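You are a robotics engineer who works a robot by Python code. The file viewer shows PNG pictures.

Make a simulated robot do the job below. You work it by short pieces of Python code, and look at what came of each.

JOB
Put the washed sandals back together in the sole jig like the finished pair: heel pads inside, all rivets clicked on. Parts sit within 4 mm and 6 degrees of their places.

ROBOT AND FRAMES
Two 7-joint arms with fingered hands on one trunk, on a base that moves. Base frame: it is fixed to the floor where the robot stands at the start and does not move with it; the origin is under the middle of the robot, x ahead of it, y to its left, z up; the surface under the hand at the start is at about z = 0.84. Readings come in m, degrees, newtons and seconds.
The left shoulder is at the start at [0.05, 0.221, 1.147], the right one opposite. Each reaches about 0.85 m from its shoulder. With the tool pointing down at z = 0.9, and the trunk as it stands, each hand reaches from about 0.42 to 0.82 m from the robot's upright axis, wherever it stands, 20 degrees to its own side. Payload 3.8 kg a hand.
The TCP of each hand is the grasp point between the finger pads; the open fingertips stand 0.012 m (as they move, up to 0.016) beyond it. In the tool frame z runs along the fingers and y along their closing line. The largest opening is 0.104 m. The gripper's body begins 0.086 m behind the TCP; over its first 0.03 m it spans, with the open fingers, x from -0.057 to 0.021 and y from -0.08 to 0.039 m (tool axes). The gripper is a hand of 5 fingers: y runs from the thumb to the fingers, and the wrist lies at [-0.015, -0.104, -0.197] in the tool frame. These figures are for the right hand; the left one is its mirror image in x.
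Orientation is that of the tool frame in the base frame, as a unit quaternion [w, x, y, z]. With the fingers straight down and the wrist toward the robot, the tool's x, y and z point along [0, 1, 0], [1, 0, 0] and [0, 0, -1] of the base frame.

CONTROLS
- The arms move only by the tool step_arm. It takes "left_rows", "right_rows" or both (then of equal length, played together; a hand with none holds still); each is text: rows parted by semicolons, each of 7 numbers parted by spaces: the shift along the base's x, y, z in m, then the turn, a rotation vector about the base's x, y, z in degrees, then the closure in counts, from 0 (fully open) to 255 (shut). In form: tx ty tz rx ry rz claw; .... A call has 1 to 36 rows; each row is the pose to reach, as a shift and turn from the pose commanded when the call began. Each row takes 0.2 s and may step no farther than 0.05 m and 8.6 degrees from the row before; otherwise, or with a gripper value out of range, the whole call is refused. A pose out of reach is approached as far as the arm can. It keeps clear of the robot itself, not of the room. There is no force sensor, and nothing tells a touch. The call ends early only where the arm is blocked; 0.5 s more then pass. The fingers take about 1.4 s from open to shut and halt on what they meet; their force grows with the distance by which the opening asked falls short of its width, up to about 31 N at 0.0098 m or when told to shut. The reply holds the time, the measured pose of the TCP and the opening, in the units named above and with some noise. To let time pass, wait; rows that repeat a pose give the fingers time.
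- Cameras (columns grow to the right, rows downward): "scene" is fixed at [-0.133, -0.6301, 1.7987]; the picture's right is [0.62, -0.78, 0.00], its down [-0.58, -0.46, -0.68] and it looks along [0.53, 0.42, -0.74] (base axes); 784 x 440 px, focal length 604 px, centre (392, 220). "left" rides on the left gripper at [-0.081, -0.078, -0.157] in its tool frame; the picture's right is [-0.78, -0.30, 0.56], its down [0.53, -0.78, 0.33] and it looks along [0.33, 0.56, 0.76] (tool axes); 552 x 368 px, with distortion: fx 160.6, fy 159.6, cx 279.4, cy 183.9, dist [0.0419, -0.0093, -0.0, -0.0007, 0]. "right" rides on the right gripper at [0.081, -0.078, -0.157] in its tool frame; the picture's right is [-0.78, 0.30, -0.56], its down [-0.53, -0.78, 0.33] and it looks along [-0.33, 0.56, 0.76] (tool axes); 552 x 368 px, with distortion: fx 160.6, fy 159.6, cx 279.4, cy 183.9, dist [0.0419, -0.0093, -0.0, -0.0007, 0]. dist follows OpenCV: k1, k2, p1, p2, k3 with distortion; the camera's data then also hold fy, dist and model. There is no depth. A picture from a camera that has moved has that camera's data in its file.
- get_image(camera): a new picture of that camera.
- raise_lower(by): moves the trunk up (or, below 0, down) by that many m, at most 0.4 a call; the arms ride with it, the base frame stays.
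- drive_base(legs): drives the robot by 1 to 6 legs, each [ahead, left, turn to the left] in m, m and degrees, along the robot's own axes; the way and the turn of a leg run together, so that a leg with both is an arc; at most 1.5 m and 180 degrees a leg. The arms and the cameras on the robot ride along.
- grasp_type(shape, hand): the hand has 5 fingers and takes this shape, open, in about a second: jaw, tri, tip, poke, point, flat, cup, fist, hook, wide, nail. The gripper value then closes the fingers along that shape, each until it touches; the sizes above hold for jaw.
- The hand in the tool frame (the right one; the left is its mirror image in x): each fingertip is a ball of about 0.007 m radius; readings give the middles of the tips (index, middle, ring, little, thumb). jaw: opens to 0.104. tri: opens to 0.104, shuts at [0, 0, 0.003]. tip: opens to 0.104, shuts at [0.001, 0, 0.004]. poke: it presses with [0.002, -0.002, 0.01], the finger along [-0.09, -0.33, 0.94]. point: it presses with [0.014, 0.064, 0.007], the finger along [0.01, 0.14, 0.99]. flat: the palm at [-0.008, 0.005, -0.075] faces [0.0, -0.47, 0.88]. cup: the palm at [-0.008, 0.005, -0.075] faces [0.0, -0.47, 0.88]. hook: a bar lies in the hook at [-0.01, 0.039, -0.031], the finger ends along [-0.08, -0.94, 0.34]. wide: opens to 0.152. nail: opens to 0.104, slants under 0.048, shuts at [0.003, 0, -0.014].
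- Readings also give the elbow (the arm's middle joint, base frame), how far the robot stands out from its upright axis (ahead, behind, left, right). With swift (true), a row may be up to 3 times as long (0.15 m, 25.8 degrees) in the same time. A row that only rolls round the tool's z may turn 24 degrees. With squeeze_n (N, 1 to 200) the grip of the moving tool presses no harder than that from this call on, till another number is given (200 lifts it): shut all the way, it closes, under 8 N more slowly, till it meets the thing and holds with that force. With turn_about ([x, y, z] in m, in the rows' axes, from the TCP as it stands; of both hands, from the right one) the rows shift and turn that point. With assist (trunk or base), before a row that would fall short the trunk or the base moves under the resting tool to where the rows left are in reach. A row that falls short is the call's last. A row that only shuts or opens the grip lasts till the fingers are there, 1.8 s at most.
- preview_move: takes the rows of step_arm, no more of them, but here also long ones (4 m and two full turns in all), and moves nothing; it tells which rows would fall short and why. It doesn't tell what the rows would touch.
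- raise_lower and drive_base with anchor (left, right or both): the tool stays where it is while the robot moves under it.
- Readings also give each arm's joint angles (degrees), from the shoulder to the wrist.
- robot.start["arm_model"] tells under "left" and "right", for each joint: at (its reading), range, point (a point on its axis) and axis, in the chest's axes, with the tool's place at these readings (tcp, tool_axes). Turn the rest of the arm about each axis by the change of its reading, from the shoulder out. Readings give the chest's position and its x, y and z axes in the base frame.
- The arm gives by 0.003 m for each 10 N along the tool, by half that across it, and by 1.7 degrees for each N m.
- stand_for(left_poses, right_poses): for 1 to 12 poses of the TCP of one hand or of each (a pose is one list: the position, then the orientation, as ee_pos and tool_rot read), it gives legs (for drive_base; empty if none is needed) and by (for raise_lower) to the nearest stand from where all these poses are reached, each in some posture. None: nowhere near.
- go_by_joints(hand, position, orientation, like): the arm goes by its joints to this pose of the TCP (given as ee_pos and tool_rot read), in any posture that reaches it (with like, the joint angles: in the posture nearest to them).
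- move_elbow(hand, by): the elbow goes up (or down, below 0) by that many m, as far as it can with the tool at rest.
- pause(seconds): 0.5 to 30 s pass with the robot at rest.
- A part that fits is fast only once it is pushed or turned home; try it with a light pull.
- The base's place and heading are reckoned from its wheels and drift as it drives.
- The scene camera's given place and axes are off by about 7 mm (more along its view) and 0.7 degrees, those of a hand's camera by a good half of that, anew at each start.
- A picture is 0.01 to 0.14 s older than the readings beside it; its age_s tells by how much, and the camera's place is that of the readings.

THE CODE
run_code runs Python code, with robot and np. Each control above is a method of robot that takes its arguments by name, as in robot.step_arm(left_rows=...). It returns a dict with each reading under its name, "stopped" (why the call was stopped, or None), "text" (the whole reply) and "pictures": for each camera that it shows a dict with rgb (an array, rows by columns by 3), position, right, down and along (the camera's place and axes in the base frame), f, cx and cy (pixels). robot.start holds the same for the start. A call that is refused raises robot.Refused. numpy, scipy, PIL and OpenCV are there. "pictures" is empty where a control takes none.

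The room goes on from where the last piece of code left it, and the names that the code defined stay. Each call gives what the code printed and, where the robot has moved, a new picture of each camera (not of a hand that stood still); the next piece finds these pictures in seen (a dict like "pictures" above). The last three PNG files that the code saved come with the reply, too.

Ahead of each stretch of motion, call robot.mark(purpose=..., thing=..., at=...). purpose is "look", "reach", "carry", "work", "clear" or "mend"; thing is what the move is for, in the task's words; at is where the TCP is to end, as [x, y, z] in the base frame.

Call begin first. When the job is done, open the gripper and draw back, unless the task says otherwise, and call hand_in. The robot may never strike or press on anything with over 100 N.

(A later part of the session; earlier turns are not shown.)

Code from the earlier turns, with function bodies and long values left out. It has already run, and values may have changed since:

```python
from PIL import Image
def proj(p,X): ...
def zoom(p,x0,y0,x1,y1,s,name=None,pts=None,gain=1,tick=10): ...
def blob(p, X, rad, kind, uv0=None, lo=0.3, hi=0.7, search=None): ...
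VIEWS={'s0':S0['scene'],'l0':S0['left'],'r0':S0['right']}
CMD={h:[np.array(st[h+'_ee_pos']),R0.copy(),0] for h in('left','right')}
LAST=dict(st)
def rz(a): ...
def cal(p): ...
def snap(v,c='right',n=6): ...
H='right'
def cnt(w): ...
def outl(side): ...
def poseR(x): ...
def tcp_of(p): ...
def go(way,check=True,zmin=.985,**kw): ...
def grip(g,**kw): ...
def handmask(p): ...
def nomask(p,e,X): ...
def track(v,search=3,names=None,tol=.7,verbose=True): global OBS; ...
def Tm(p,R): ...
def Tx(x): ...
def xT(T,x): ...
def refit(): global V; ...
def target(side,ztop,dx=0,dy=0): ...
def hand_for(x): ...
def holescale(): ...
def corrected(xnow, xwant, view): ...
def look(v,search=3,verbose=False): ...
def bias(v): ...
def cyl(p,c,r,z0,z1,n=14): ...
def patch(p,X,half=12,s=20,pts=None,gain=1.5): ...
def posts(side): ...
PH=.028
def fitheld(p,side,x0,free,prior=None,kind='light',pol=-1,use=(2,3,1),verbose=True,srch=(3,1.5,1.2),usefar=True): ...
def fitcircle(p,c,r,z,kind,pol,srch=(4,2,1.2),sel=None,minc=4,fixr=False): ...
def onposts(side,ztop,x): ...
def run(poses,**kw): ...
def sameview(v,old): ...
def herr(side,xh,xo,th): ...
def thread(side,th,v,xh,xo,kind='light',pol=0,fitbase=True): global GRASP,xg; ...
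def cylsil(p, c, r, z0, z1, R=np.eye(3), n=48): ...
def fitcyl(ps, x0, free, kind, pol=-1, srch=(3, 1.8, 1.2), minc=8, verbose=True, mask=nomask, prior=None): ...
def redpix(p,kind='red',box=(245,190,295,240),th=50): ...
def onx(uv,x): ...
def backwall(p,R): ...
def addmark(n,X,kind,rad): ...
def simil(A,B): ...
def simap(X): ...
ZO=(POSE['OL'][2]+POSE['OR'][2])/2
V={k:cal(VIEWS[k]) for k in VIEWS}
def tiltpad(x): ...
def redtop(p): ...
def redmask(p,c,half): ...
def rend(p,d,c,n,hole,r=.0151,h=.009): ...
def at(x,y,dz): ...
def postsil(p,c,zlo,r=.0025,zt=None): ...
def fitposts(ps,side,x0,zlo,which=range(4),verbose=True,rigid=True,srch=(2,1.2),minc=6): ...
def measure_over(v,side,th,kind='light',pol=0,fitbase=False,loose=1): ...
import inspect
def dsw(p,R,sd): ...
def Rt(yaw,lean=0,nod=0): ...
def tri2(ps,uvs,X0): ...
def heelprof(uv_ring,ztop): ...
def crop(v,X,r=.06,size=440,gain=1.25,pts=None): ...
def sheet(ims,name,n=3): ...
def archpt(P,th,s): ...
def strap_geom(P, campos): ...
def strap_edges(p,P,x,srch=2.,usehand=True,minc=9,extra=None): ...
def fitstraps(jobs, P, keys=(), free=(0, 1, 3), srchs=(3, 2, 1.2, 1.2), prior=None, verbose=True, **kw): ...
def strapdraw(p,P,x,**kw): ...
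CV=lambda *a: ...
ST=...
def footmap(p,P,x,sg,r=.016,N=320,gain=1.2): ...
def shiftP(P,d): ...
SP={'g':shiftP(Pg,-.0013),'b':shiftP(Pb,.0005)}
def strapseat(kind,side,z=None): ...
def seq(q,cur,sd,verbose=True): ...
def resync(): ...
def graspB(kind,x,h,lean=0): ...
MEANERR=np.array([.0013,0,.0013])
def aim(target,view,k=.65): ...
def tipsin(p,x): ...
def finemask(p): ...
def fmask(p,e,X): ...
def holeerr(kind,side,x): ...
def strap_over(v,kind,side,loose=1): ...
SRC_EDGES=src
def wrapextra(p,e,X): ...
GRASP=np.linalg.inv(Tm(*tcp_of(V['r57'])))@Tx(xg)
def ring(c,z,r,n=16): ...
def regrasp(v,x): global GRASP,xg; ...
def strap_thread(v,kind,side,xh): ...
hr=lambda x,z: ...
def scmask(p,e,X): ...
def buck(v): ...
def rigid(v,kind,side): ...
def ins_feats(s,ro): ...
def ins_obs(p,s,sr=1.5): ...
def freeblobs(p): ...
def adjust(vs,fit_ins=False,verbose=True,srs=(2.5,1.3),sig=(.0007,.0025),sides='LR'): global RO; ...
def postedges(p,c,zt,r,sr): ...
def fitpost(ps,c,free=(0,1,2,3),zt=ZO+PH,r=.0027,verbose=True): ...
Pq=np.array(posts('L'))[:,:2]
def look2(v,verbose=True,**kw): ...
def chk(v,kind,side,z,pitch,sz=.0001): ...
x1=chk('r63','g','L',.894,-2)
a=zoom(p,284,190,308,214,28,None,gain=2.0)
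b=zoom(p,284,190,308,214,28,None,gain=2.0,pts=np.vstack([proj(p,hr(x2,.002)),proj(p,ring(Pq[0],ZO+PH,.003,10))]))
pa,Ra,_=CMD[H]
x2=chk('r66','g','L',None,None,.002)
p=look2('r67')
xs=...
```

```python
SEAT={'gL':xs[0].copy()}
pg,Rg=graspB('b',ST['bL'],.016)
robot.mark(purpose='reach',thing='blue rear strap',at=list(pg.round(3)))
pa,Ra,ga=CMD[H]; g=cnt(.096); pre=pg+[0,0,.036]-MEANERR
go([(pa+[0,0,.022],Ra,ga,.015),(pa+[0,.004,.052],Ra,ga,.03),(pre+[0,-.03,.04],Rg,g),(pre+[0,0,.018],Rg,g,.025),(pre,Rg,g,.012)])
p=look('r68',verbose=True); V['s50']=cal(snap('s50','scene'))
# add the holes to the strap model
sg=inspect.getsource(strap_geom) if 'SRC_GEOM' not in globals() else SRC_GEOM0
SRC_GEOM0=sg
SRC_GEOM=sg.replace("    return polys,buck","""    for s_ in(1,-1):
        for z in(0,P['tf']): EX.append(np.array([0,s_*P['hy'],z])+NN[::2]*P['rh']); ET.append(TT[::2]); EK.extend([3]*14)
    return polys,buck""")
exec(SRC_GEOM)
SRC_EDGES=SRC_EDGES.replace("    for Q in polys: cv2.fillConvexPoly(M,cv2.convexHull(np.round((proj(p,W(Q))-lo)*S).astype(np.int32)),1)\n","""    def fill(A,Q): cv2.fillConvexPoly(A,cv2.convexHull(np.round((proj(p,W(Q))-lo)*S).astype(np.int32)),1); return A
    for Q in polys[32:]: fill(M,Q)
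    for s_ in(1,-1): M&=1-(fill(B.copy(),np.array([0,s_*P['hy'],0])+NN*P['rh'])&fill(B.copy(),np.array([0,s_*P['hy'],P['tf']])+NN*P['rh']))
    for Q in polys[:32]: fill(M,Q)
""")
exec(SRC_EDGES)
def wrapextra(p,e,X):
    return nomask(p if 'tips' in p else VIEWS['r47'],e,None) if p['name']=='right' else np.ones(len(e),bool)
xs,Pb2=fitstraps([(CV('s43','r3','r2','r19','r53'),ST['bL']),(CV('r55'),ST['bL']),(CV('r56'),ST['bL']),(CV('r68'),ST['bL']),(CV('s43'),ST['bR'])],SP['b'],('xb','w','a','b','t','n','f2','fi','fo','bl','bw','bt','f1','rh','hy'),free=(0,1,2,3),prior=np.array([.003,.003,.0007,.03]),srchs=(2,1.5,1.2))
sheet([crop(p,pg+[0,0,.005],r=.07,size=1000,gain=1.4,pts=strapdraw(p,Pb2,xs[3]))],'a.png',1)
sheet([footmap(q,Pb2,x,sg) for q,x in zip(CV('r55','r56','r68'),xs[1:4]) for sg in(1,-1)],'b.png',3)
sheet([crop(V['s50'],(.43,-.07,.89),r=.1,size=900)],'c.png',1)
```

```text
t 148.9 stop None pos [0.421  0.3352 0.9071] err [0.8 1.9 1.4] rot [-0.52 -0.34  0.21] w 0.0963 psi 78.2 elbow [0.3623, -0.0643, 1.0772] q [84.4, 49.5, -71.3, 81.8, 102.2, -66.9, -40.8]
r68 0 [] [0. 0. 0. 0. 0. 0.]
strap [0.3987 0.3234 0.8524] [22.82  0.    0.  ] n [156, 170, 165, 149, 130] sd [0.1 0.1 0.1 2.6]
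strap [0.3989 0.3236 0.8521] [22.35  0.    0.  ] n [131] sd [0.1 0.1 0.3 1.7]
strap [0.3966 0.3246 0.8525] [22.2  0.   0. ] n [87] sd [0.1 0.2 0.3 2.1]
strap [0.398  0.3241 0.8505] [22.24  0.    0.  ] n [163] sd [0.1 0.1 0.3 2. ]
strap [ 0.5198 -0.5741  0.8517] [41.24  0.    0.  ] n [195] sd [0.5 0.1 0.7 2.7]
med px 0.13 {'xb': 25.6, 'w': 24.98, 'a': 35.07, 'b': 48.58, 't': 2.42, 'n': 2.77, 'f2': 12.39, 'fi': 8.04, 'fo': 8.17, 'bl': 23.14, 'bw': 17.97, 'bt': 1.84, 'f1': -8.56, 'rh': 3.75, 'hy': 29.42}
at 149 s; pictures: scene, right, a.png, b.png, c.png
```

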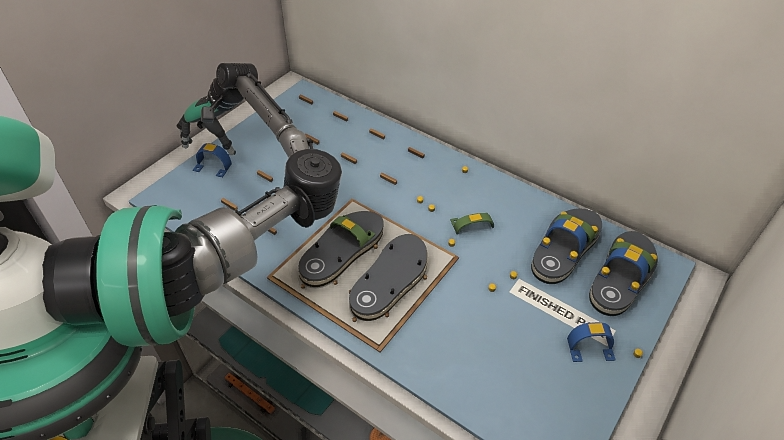

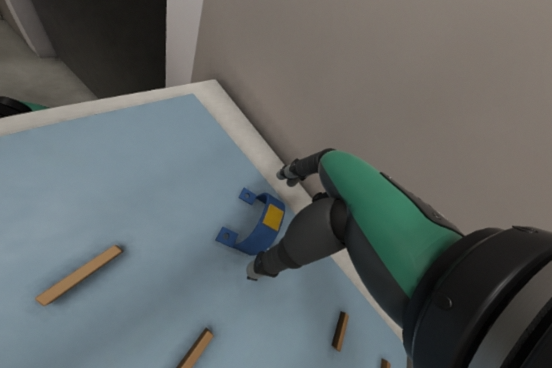

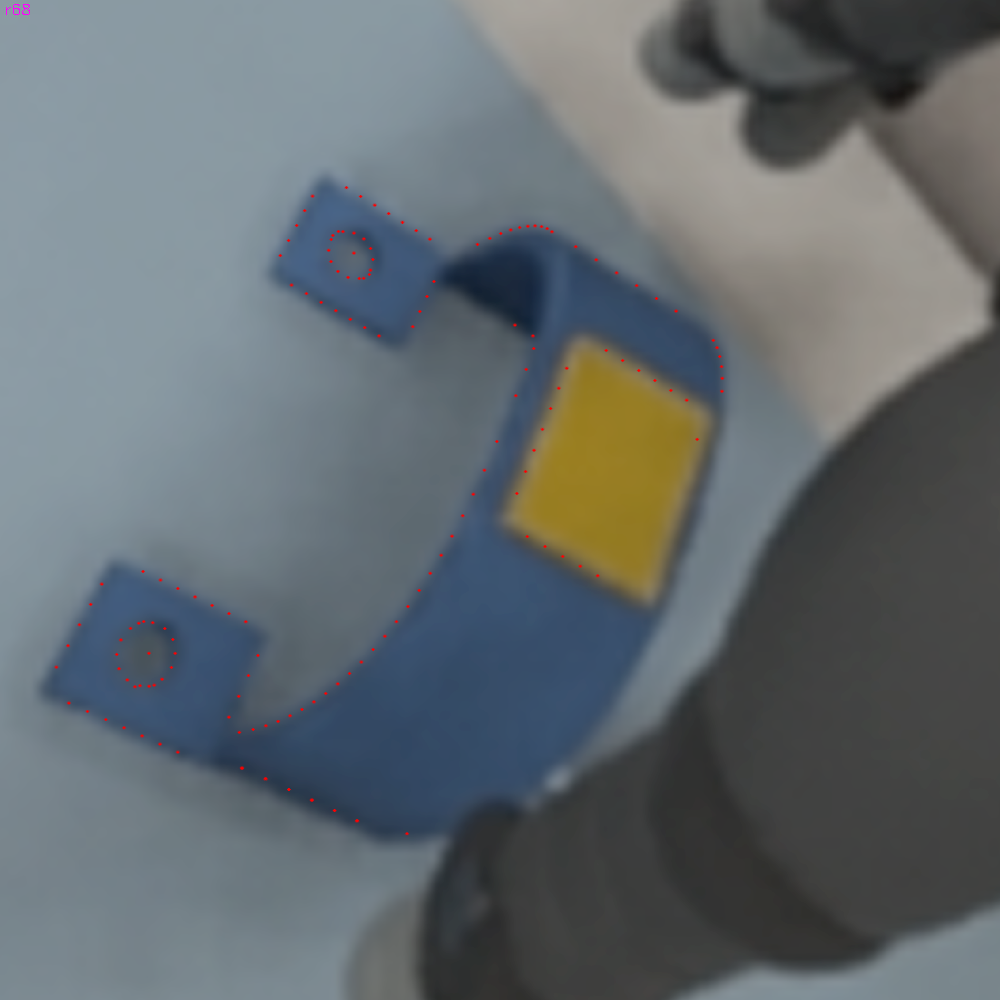

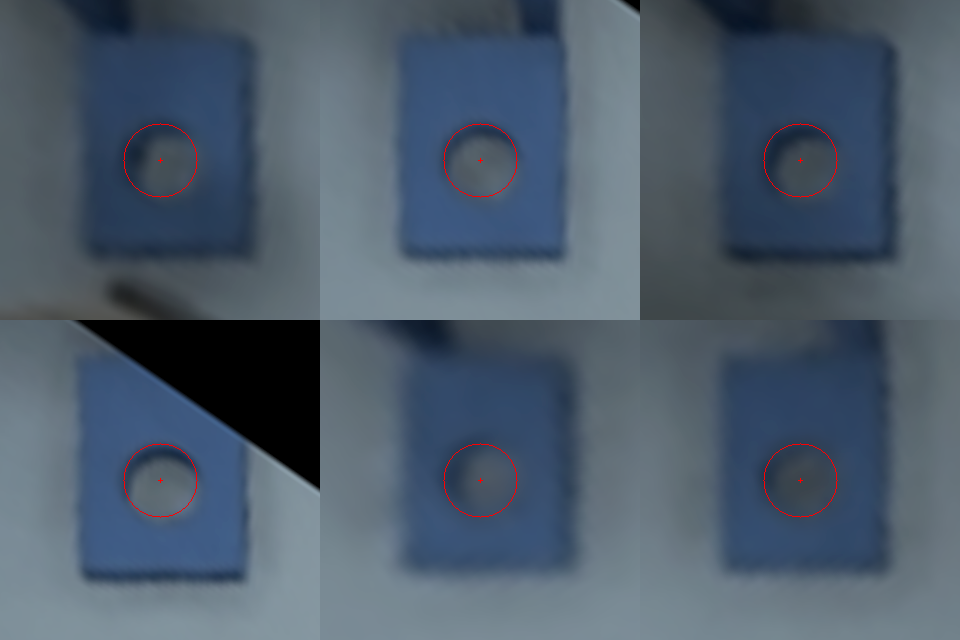

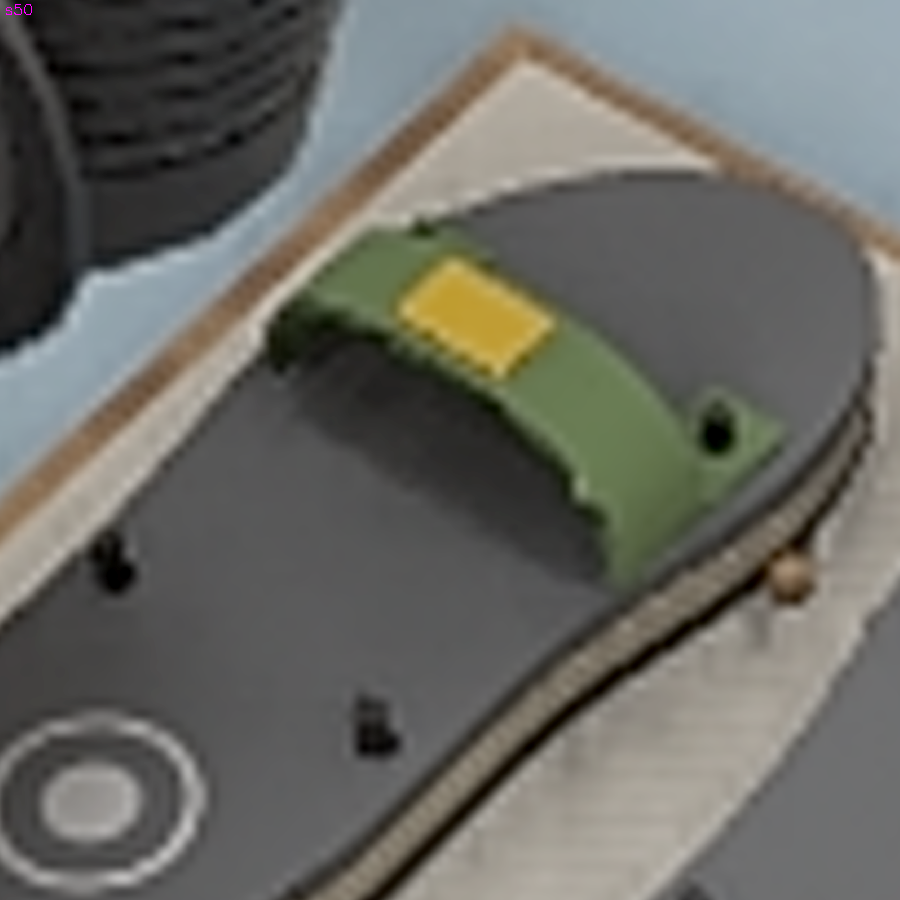

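```python
SP['b']=dict(Pb2,hy=.0295); ZM=.8509
xs,_=fitstraps([([p],np.r_[xs[3][:2],ZM,xs[3][3:]])],SP['b'],free=(0,1,3),srchs=(1.5,1.2)); xg=xs[0]
pg,Rg=graspB('b',xg,.016); c=aim(pg,p,.5)
go([(c+[0,0,.012],Rg,cnt(.092),.015),(c,Rg,cnt(.088),.008)])
p=look('r69'); xs,_=fitstraps([([p],xg)],SP['b'],free=(0,1,3),srchs=(3,2,1.2)); xg=xs[0]
print((tipsin(p,xg)[[0,1,4]]-[SP['b']['xb'],0,0]).round(4))
xs,_=fitstraps([([p],xg)],SP['b'],free=(0,1,2,3,4,5),srchs=(1.2,1.2))
sheet([crop(p,pg+[0,0,.005],r=.07,size=1000,gain=1.4,pts=strapdraw(p,SP['b'],xg))],'a.png',1)
```

```text
strap [0.3979 0.324  0.8509] [22.19  0.    0.  ] n [162] sd [0.1 0.1 2. ]
med px 0.12 {}
t 150.4 stop None pos [0.4208 0.333  0.8706] err [0.9 0.1 0.7] rot [-0.52 -0.34  0.18] w 0.0906 psi 78.9 elbow [0.3585, -0.0652, 1.0659] q [80.6, 49.5, -71.6, 81.6, 101.1, -63.5, -42.7]
strap [0.3987 0.3253 0.8509] [22.29  0.    0.  ] n [116] sd [0.1 0.1 2.6]
med px 0.2 {}
[[-0.0108  0.0494  0.0154]
 [ 0.0058  0.0505  0.0163]
 [-0.0032 -0.0504  0.0173]]
strap [0.3984 0.3244 0.8528] [22.15 -0.16 -0.26] n [114] sd [0.1 0.1 0.3 2.4 3.9 2.9]
med px 0.1 {}
at 150 s; pictures: scene, right, a.png
```

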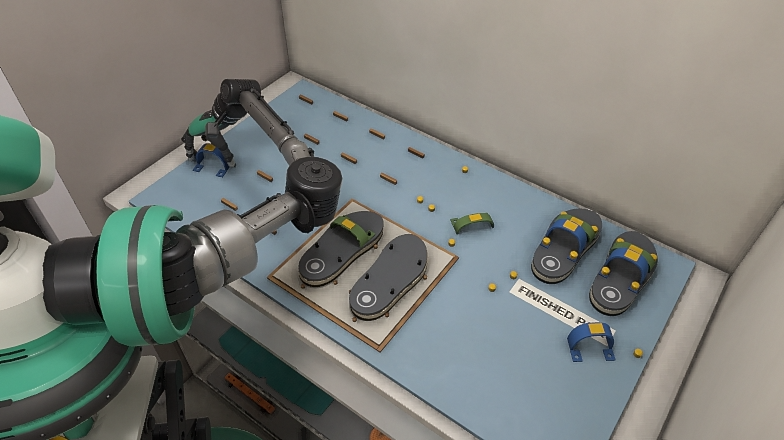

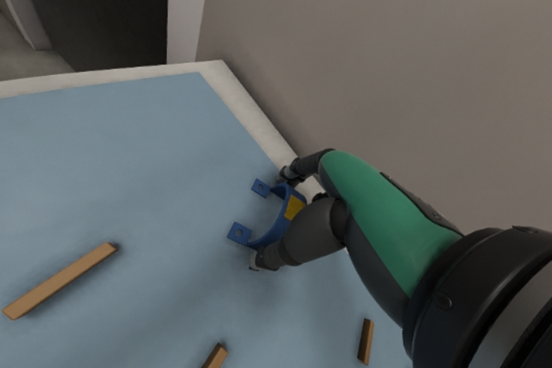

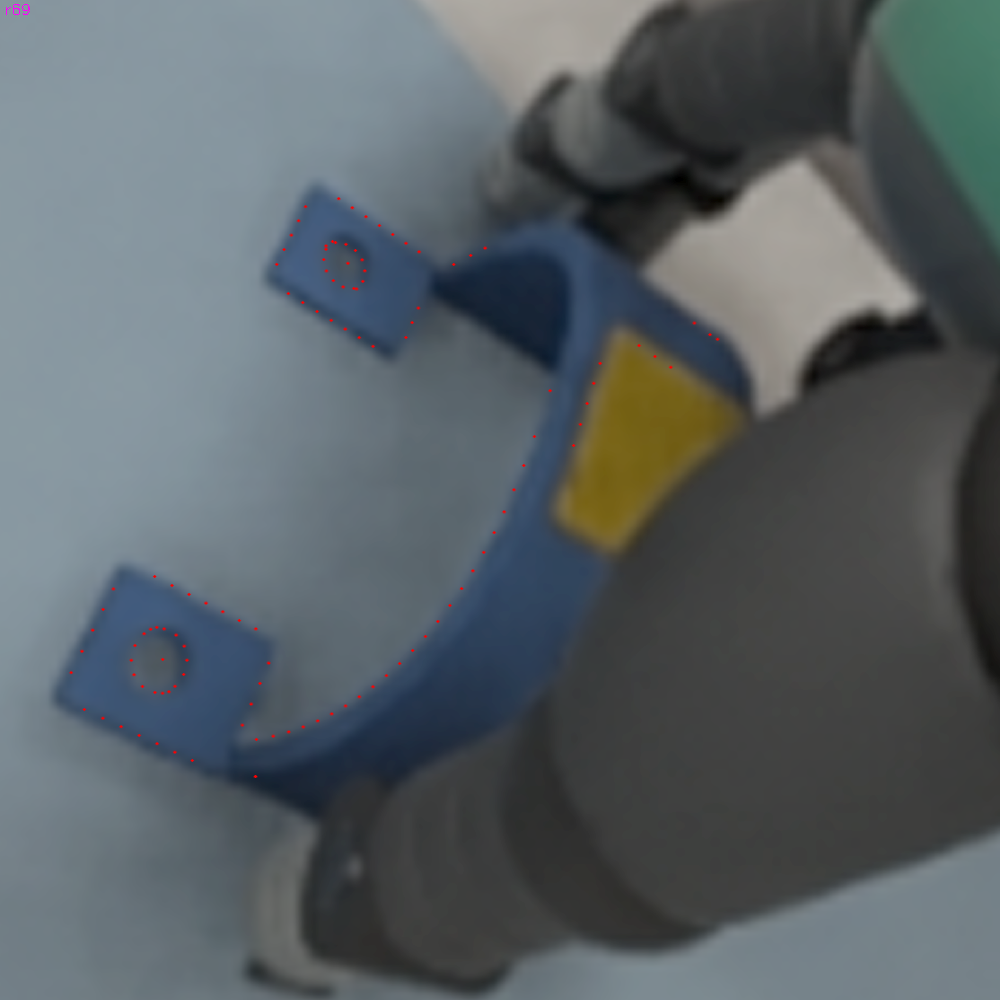

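```python
pa,Ra,ga=CMD[H]; d=rz(xg[3])@np.array([.0018,0,0])
run([(pa+d,Ra,cnt(.083)),(pa+d,Ra,255)],squeeze_n=10)
p=look('r70'); xs,_=fitstraps([([p],xs[0])],SP['b'],free=(0,1,2,3,4,5),prior=np.array([.003,.003,.002,.03,.02,.02]),srchs=(3,2,1.2))
xg=xs[0]; print((tipsin(p,xg)[[0,1,4]]-[SP['b']['xb'],0,0]).round(4)); regrasp('r70',xg); KND='b'; FK=dict(usehand=True)
sheet([crop(p,pg+[0,0,.005],r=.07,size=700,gain=1.4,pts=strapdraw(p,SP['b'],xg))],'b.png',1)
if abs(LAST['right_grip_width']-.072)<.006 and np.abs(xg[4:6]).max()<.05:
    xw=strapseat('b','L',ZO+PH+.007); ph,Rh=hand_for(xw); Rh=CMD[H][1]@tcp_of(p)[1].T@Rh; ph=ph-MEANERR
    robot.mark(purpose='carry',thing='blue rear strap',at=list((ph-[0,0,.016]).round(3)))
    pa,Ra,_=CMD[H]
    go([(pa+[0,0,.018],Ra,255,.012),(pa+[-.003,-.02,.065],Ra,255),(ph+[-.004,.03,.03],Rh,255),(ph+[0,0,.01],Rh,255,.025),(ph,Rh,255,.01)])
    b0=np.zeros(2); xh=chk('r71','b','L',None,None,.002); p=V['r71']
    sheet([crop(p,xh[:3]+[.01,0,.005],r=.06,size=1100,gain=1.6,pts=np.vstack([strapdraw(p,SP['b'],xh)]+[proj(p,ring(c,ZO+PH,.003,10)) for c in Pq[2:]]))],'a.png',1)
```

```text
t 151.5 stop None pos [0.4227 0.3316 0.8722] err [ 1.1 -2.   2.3] rot [-0.52 -0.34  0.18] w 0.0778 psi 78.8 elbow [0.3585, -0.0652, 1.0659] q [80.6, 49.5, -71.5, 81.3, 101.3, -63.7, -43.0]
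strap [0.3991 0.3175 0.8512] [21.34  0.22 -0.25] n [113] sd [0.1 0.2 0.3 2.8 4.2 2.9]
med px 0.15 {}
[[-0.0095  0.046   0.0145]
 [ 0.0095  0.05    0.0144]
 [ 0.0025 -0.0447  0.0169]]
t 155.2 stop None pos [ 0.4005 -0.0624  0.9182] err [ 0.2  0.7 -0.2] rot [-0.2  -0.08  0.42] w 0.0696 psi 100.9 elbow [0.1503, -0.3479, 1.1723] q [83.7, 126.4, -83.1, 119.8, 128.6, -61.6, -65.3]
r71 [134, 60] ['pL_FR', 'pL_RR', 'pL_H', 'pR_FL', 'pR_RL', 'pR_H', 'r3', 'r4'] [-0.   0.1 -2.  -2.1  2.6 -1.7] tcp [ 0.4002 -0.0634  0.9184] fk [ 0.4005 -0.0624  0.9182]
med 0.076  [-0.0392  0.    ]
rigid [[-1.4, -0.3, 5.8], [-1.2, -0.2, 5.7]] buckle shift [289.83 212.34]
r71 [ 2.4 -2.2 -0.9] [[-2.5, -1.4, 7.4], [-1.6, -1.3, 9.7]] [[18.3, 41.1, 13.3], [35.8, 42.4, 14.1], [27.9, -41.4, 11.3]]
at 155 s; pictures: scene, right, b.png, a.png
```

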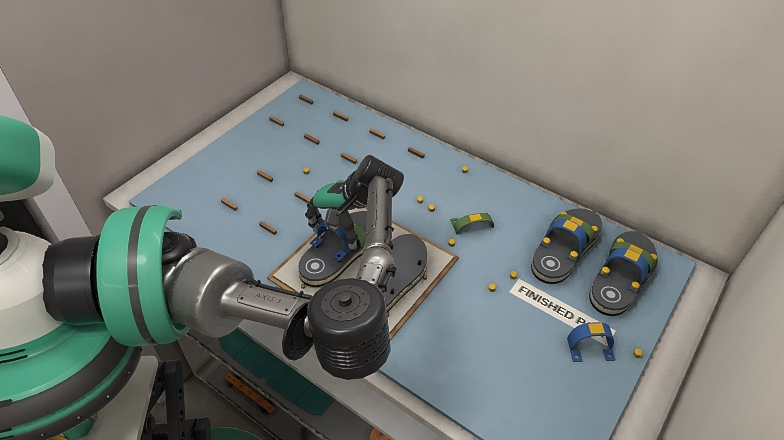

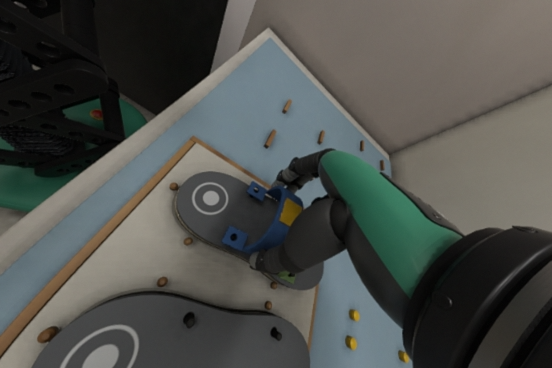

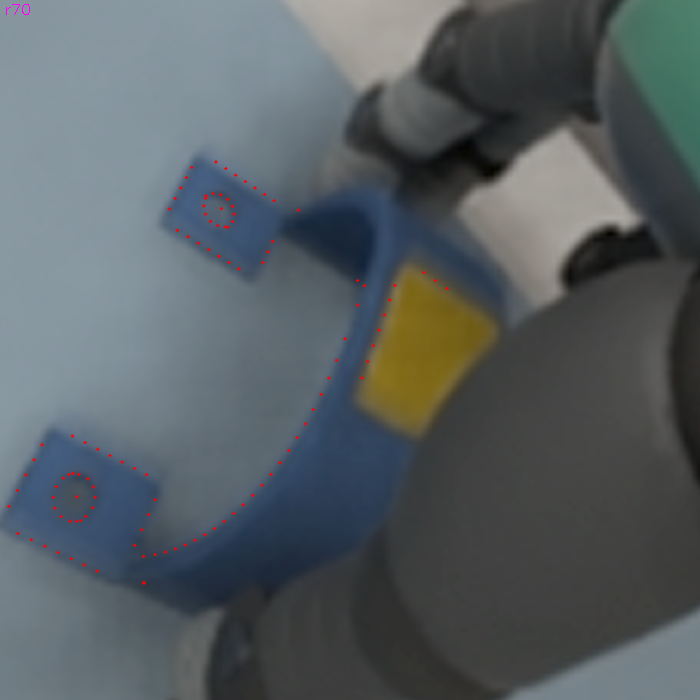

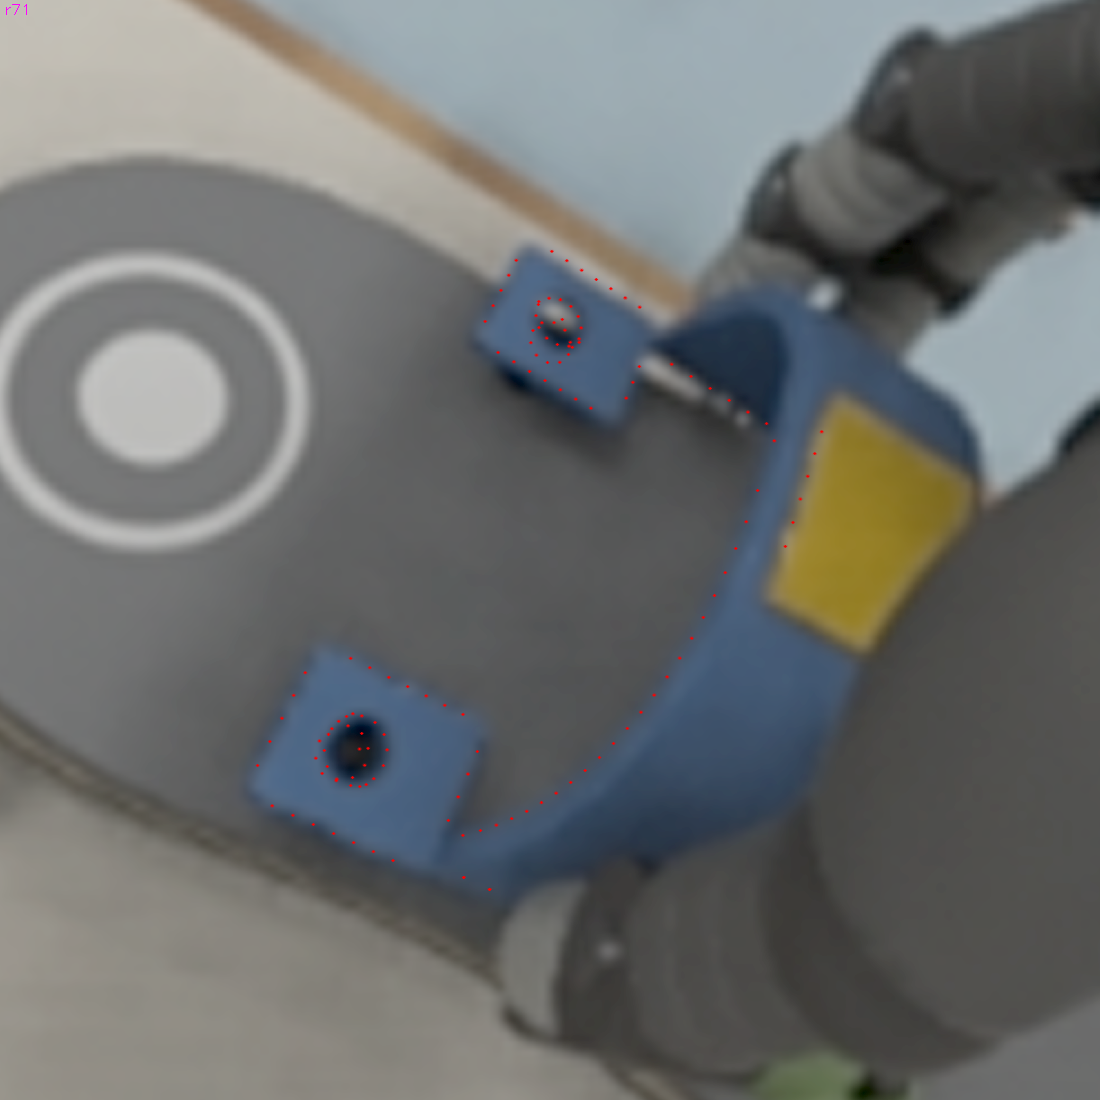

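```python
V['s51']=cal(snap('s51','scene')); p=V['r71']; xp=xh.copy()
def scmask(p,e,X):
    if p['name']=='right': return nomask(p,e,X)
    Xl=(X-xp[:3])@poseR(xp); return (Xl[:,0]<.0135)
for vs,zz,sz in(([p],.899,.0001),([p],.9005,.0001),([p],.902,.003),([p,V['s51']],.901,.003)):
    x0=xh.copy(); x0[2]=zz
    xs,_=fitstraps([(vs,x0)],SP['b'],free=(0,1,2,3,4,5),prior=np.array([.003,.003,sz,.03,.05,.05]),srchs=(2,1.2,1.2),usehand=False,extra=scmask); x1=xs[0]
    print((holeerr('b','L',x1)*1e3).round(1).tolist(),(tipsin(p,x1)[[0,1,4]]*1e3).round(1).tolist())
sheet([crop(V['s51'],xh[:3]+[.01,0,.015],r=.06,size=900,gain=1.4,pts=strapdraw(V['s51'],SP['b'],x1,usehand=False,extra=scmask))],'a.png',1)
```

```text
strap [ 0.374  -0.0702  0.899 ] [ 2.77 -0.37 -0.01] n [115] sd [0.1 0.1 0.1 2.8 4.2 3. ]
med px 0.18 {}
[[-2.0, -0.2, 5.3], [-0.7, -0.1, 5.7]] [[17.6, 40.2, 15.3], [35.1, 41.4, 16.3], [26.6, -42.4, 16.1]]
strap [ 0.3736 -0.0708  0.9005] [ 2.59 -1.34 -0.41] n [116] sd [0.1 0.1 0.1 2.6 4.4 2.9]
med px 0.18 {}
[[-2.2, -0.8, 6.3], [-1.1, -0.7, 7.7]] [[17.9, 40.6, 14.4], [35.4, 41.8, 15.3], [27.2, -42.0, 13.7]]
strap [ 0.3732 -0.0715  0.9023] [ 2.38 -2.3  -0.93] n [116] sd [0.2 0.2 0.5 2.6 7.  3.4]
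med px 0.17 {}
[[-2.5, -1.5, 7.6], [-1.6, -1.4, 10.0]] [[18.3, 41.2, 13.2], [35.8, 42.5, 14.0], [27.9, -41.3, 11.0]]
strap [ 0.3737 -0.0711  0.9007] [ 2.43 -0.86 -0.76] n [117, 77] sd [0.1 0.1 0.3 2.5 4.2 2.9]
med px 0.19 {}
[[-2.1, -1.1, 6.7], [-1.1, -1.0, 7.6]] [[17.8, 41.1, 13.8], [35.3, 42.4, 14.6], [27.4, -41.4, 13.8]]
at 155 s; pictures: a.png
```

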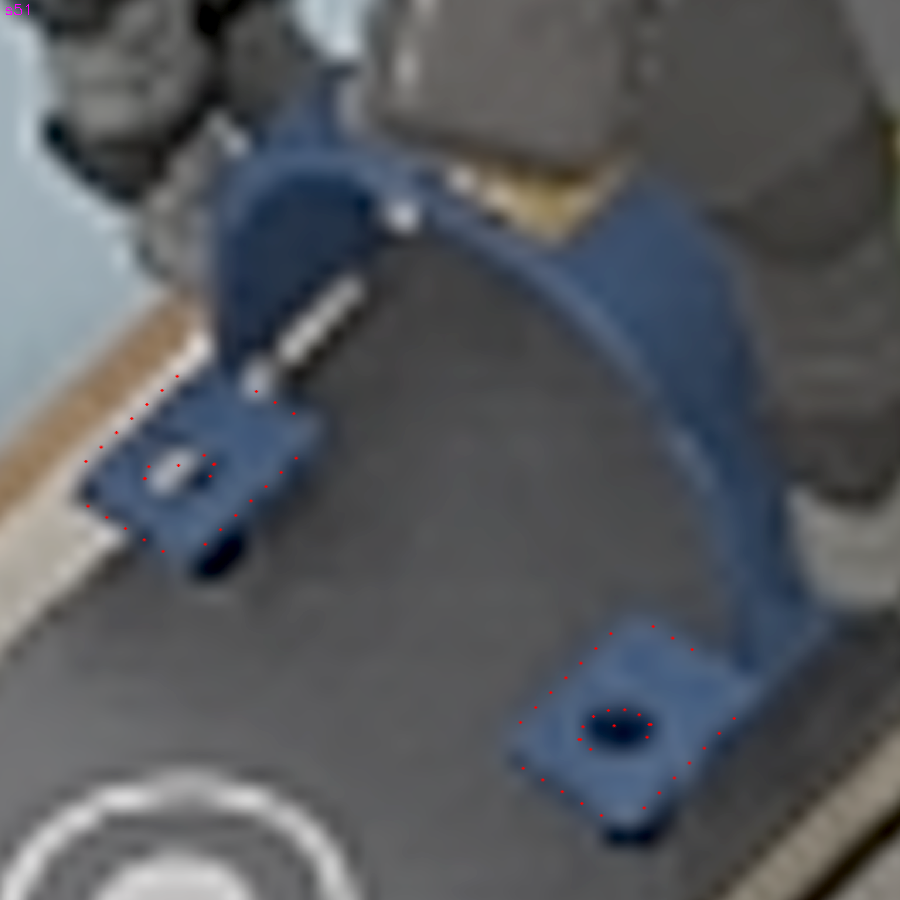

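```python
xh=np.r_[.3736,-.0706,.8997,np.radians([2.6,-.7,-.3])]; regrasp('r71',xh); b0=buck('r71')
def holeuv(v,x):
    q=V[v]; return [blob(q,poseR(x)@[0,s*SP[KND]['hy'],.002]+x[:3],.0037,'dark') for s in(1,-1)]
print(holeuv('r71',xh),[proj(V['r71'],poseR(xh)@[0,s*.0295,.002]+xh[:3]) for s in(1,-1)])
xw=strapseat('b','L',ZO+PH+.0025); xw[4:6]=xh[4:6]*.5
p1,R1=corrected(xh,xw,V['r71']); run([(p1-[.0005,0,.0005],R1,255)])
def feetpic(v,x,side,name='a.png'):
    p=V[v]; Pq=np.array(posts(side))[:,:2]; Pq=Pq[2:] if KND=='b' else Pq[:2]; ims=[]
    for s,c in zip((1,-1),Pq):
        X=poseR(x)@[0,s*SP[KND]['hy'],.002]+x[:3]
        ims+=[crop(p,X,r=.014,size=500,gain=1.8),crop(p,X,r=.014,size=500,gain=1.8,pts=np.vstack([proj(p,ring([0,s*SP[KND]['hy']],.002,.00375,24)@poseR(x).T+x[:3]),proj(p,ring(c,ZO+PH,.003,8))]))]
    sheet(ims,name,2)
def rigidx(v): return xT(Tm(*tcp_of(V[v]))@GRASP,np.r_[xg[:6],0,0])[:6]
x1=chk('r72','b','L',None,None,.0003); print(holeuv('r72',x1)); feetpic('r72',rigidx('r72'),'L')
```

```text
[array([255.76536452, 190.71002134]), array([233.30318916, 236.75677691])] [array([255.84492344, 188.99977581]), array([233.2230457 , 236.41047603])]
t 155.7 stop None pos [ 0.4037 -0.0648  0.9127] err [ 2.1 -1.6 -1.4] rot [-0.67 -0.13 -0.06] w 0.0696 psi 101.5 elbow [0.1493, -0.343, 1.1679] q [83.4, 126.6, -83.9, 120.0, 128.1, -60.0, -64.4]
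r72 [129, 52] ['pL_FR', 'pL_RR', 'pL_H', 'pR_FL', 'pR_RL', 'r3', 'r4'] [ 0.3 -0.2  0.5 -2.   1.  -2.9] tcp [ 0.4017 -0.0637  0.913 ] fk [ 0.4037 -0.0648  0.9127]
med 0.084  [-0.0392  0.    ]
rigid [[-0.2, -0.2, 0.4], [-0.6, -0.2, 1.2]] buckle shift [-0.01 -0.03]
r72 [ 0.8 -2.8 -0.6] [[-0.1, -1.0, 0.9], [-0.8, -0.9, 3.8]] [[17.9, 40.9, 14.6], [35.4, 42.2, 15.5], [27.6, -41.6, 11.9]]
[array([255.86618489, 189.47444136]), array([233.47680164, 236.76163792])]
at 156 s; pictures: scene, right, a.png
```

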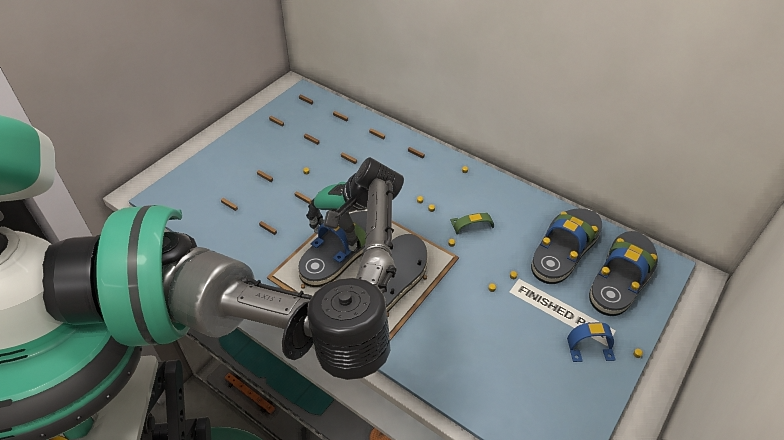

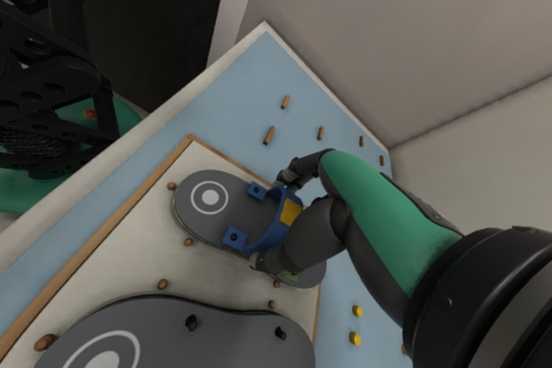

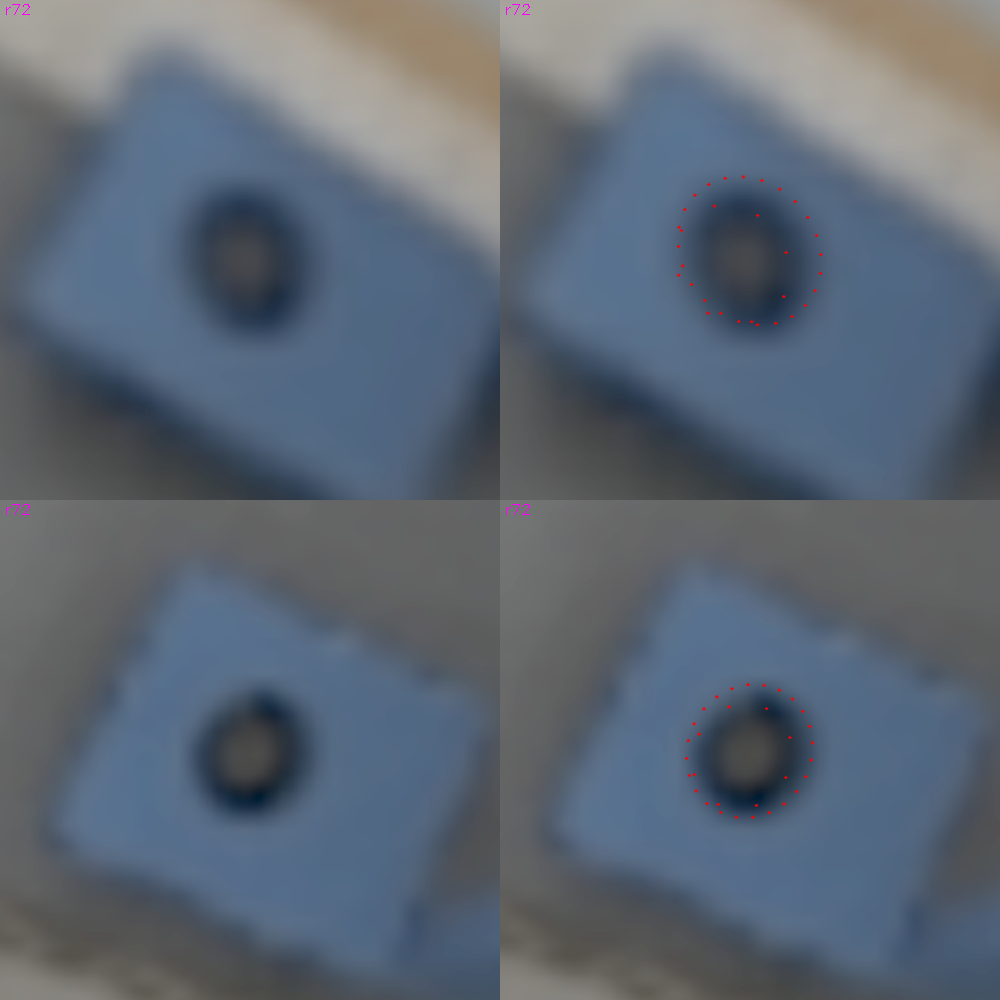

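```python
pa,Ra,_=CMD[H]
run([(pa+[.0004,.0006,-.002],Ra,255),(pa+[.0004,.0006,-.0045],Ra,255)])
x1=chk('r73','b','L',None,None,.0005); print(holeuv('r73',x1)); feetpic('r73',rigidx('r73'),'L')
```

```text
t 156.6 stop None pos [ 0.4026 -0.0628  0.9099] err [ 0.6 -0.2  0.3] rot [-0.67 -0.24 -0.06] w 0.0697 psi 101.8 elbow [0.1535, -0.3451, 1.1674] q [83.3, 126.3, -84.3, 120.0, 128.0, -59.5, -64.6]
r73 [130, 46] ['pL_FR', 'pL_RR', 'pL_H', 'pR_FL', 'pR_RL', 'r3', 'r4'] [-1.9 -0.2  0.7 -2.2  1.5 -2.8] tcp [ 0.4019 -0.0629  0.9097] fk [ 0.4026 -0.0628  0.9099]
med 0.076  [-0.0392  0.    ]
rigid [[0.1, 0.6, -2.9], [-0.4, 0.6, -2.2]] buckle shift [0.43 0.19]
r73 [ 0.8 -2.8  0.6] [[-0.2, -0.2, -2.2], [-0.8, -0.1, 0.7]] [[18.5, 39.7, 14.9], [35.4, 42.1, 16.1], [27.5, -41.6, 12.1]]
[array([255.70065256, 189.46620203]), array([233.35947528, 236.68233126])]
at 157 s; pictures: scene, right, a.png
```

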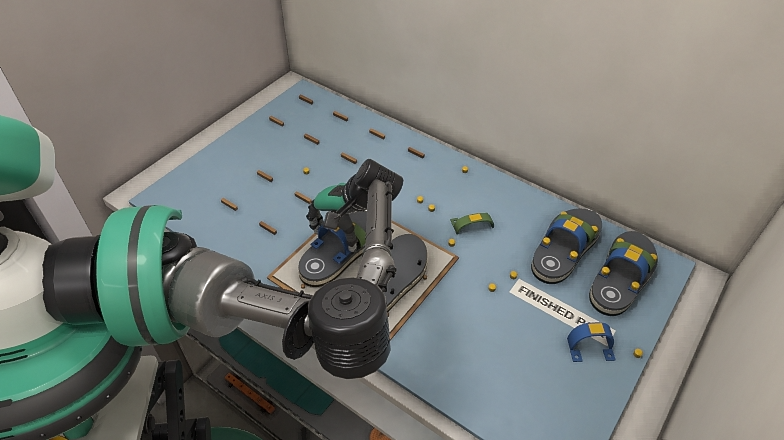

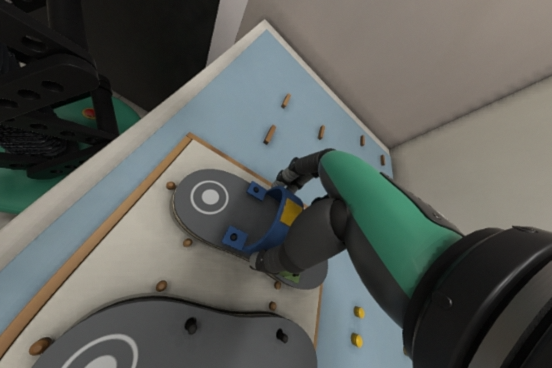

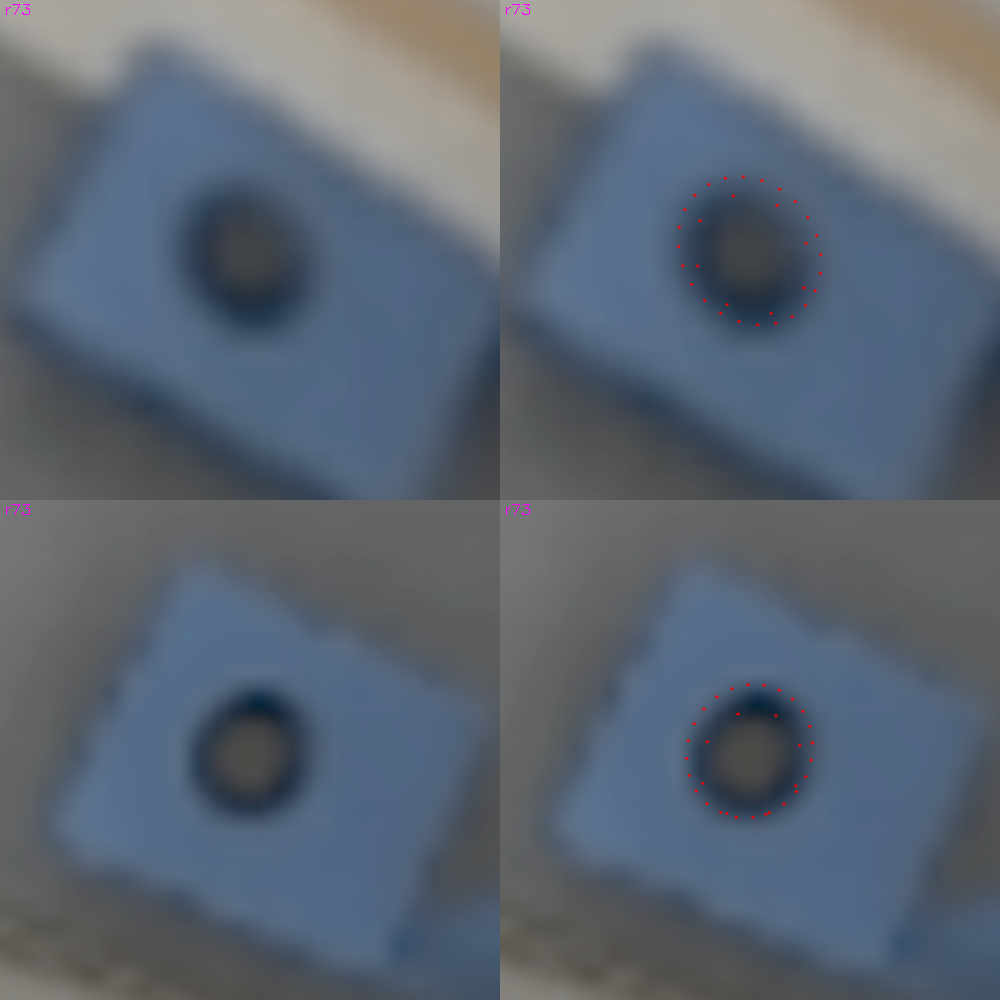

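```python
pa,Ra,_=CMD[H]
run([(pa+[0.0001,0,-.0035],Ra,255),(pa+[.0002,0,-.0065],Ra,255)])
x1=chk('r74','b','L',None,None,.0005); feetpic('r74',rigidx('r74'),'L')
if abs(x1[5])<.06:
    robot.mark(purpose='clear',thing='blue rear strap',at=list((pa+[0,0,.06]).round(3)))
    grip(cnt(.094))
    p=look2('r75'); xs,_=fitstraps([([p],strapseat('b','L'))],SP['b'],free=(0,1,2,3,4,5),prior=np.array([.003,.003,.003,.03,.03,.1]),srchs=(3,2,1.2,1.2)); print((holeerr('b','L',xs[0])*1e3).round(1).tolist()); SEAT['bL']=xs[0]
    sheet([crop(p,xs[0][:3]+[.02,0,.01],r=.07,size=1000,gain=1.6,pts=strapdraw(p,SP['b'],xs[0]))],'b.png',1)
```

```text
t 157.3 stop None pos [ 0.4029 -0.064   0.9056] err [ 0.7 -1.4  2.5] rot [-0.56 -0.24 -0.06] w 0.0697 psi 102.2 elbow [0.1513, -0.3442, 1.1684] q [83.2, 126.1, -85.2, 119.8, 127.8, -58.7, -65.1]
r74 [129, 41] ['pL_FR', 'pL_RR', 'pL_H', 'pR_FL', 'pR_RL', 'r3', 'r4'] [-1.7 -0.   1.  -1.   1.5 -1.8] tcp [ 0.4021 -0.063   0.9051] fk [ 0.4029 -0.064   0.9056]
med 0.073  [-0.0392  0.    ]
rigid [[0.3, 0.5, -7.6], [-0.2, 0.6, -6.8]] buckle shift [0.06 0.1 ]
r74 [ 0.8 -2.1 -0.4] [[0.2, 0.1, -6.7], [-0.5, 0.1, -4.4]] [[18.7, 39.6, 14.2], [35.6, 42.1, 15.2], [27.6, -41.7, 12.4]]
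t 158.8 stop None pos [ 0.4043 -0.0635  0.9045] err [ 2.1 -0.9  1.4] rot [-0.56 -0.24 -0.06] w 0.0965 psi 102.2 elbow [0.1501, -0.3444, 1.1692] q [83.2, 126.0, -85.3, 119.8, 127.8, -58.6, -65.1]
r75 [128, 40] ['pL_FR', 'pL_RR', 'pL_H', 'pR_FL', 'pR_RL', 'r3', 'r4'] [-1.2 -1.1 -1.1 -0.9  0.5 -3.4] tcp [ 0.4022 -0.063   0.9037] fk [ 0.4043 -0.0635  0.9045]
med 0.077  [-0.0392  0.    ]
strap [ 0.3758 -0.0692  0.8853] [ 0.73 -0.53 -0.23] n [137] sd [0.2 0.2 0.3 2.9 3.5 3.3]
med px 0.19 {}
[[0.9, 0.8, -8.5], [0.1, 0.8, -8.0]]
at 159 s; pictures: scene, right, a.png, b.png
```

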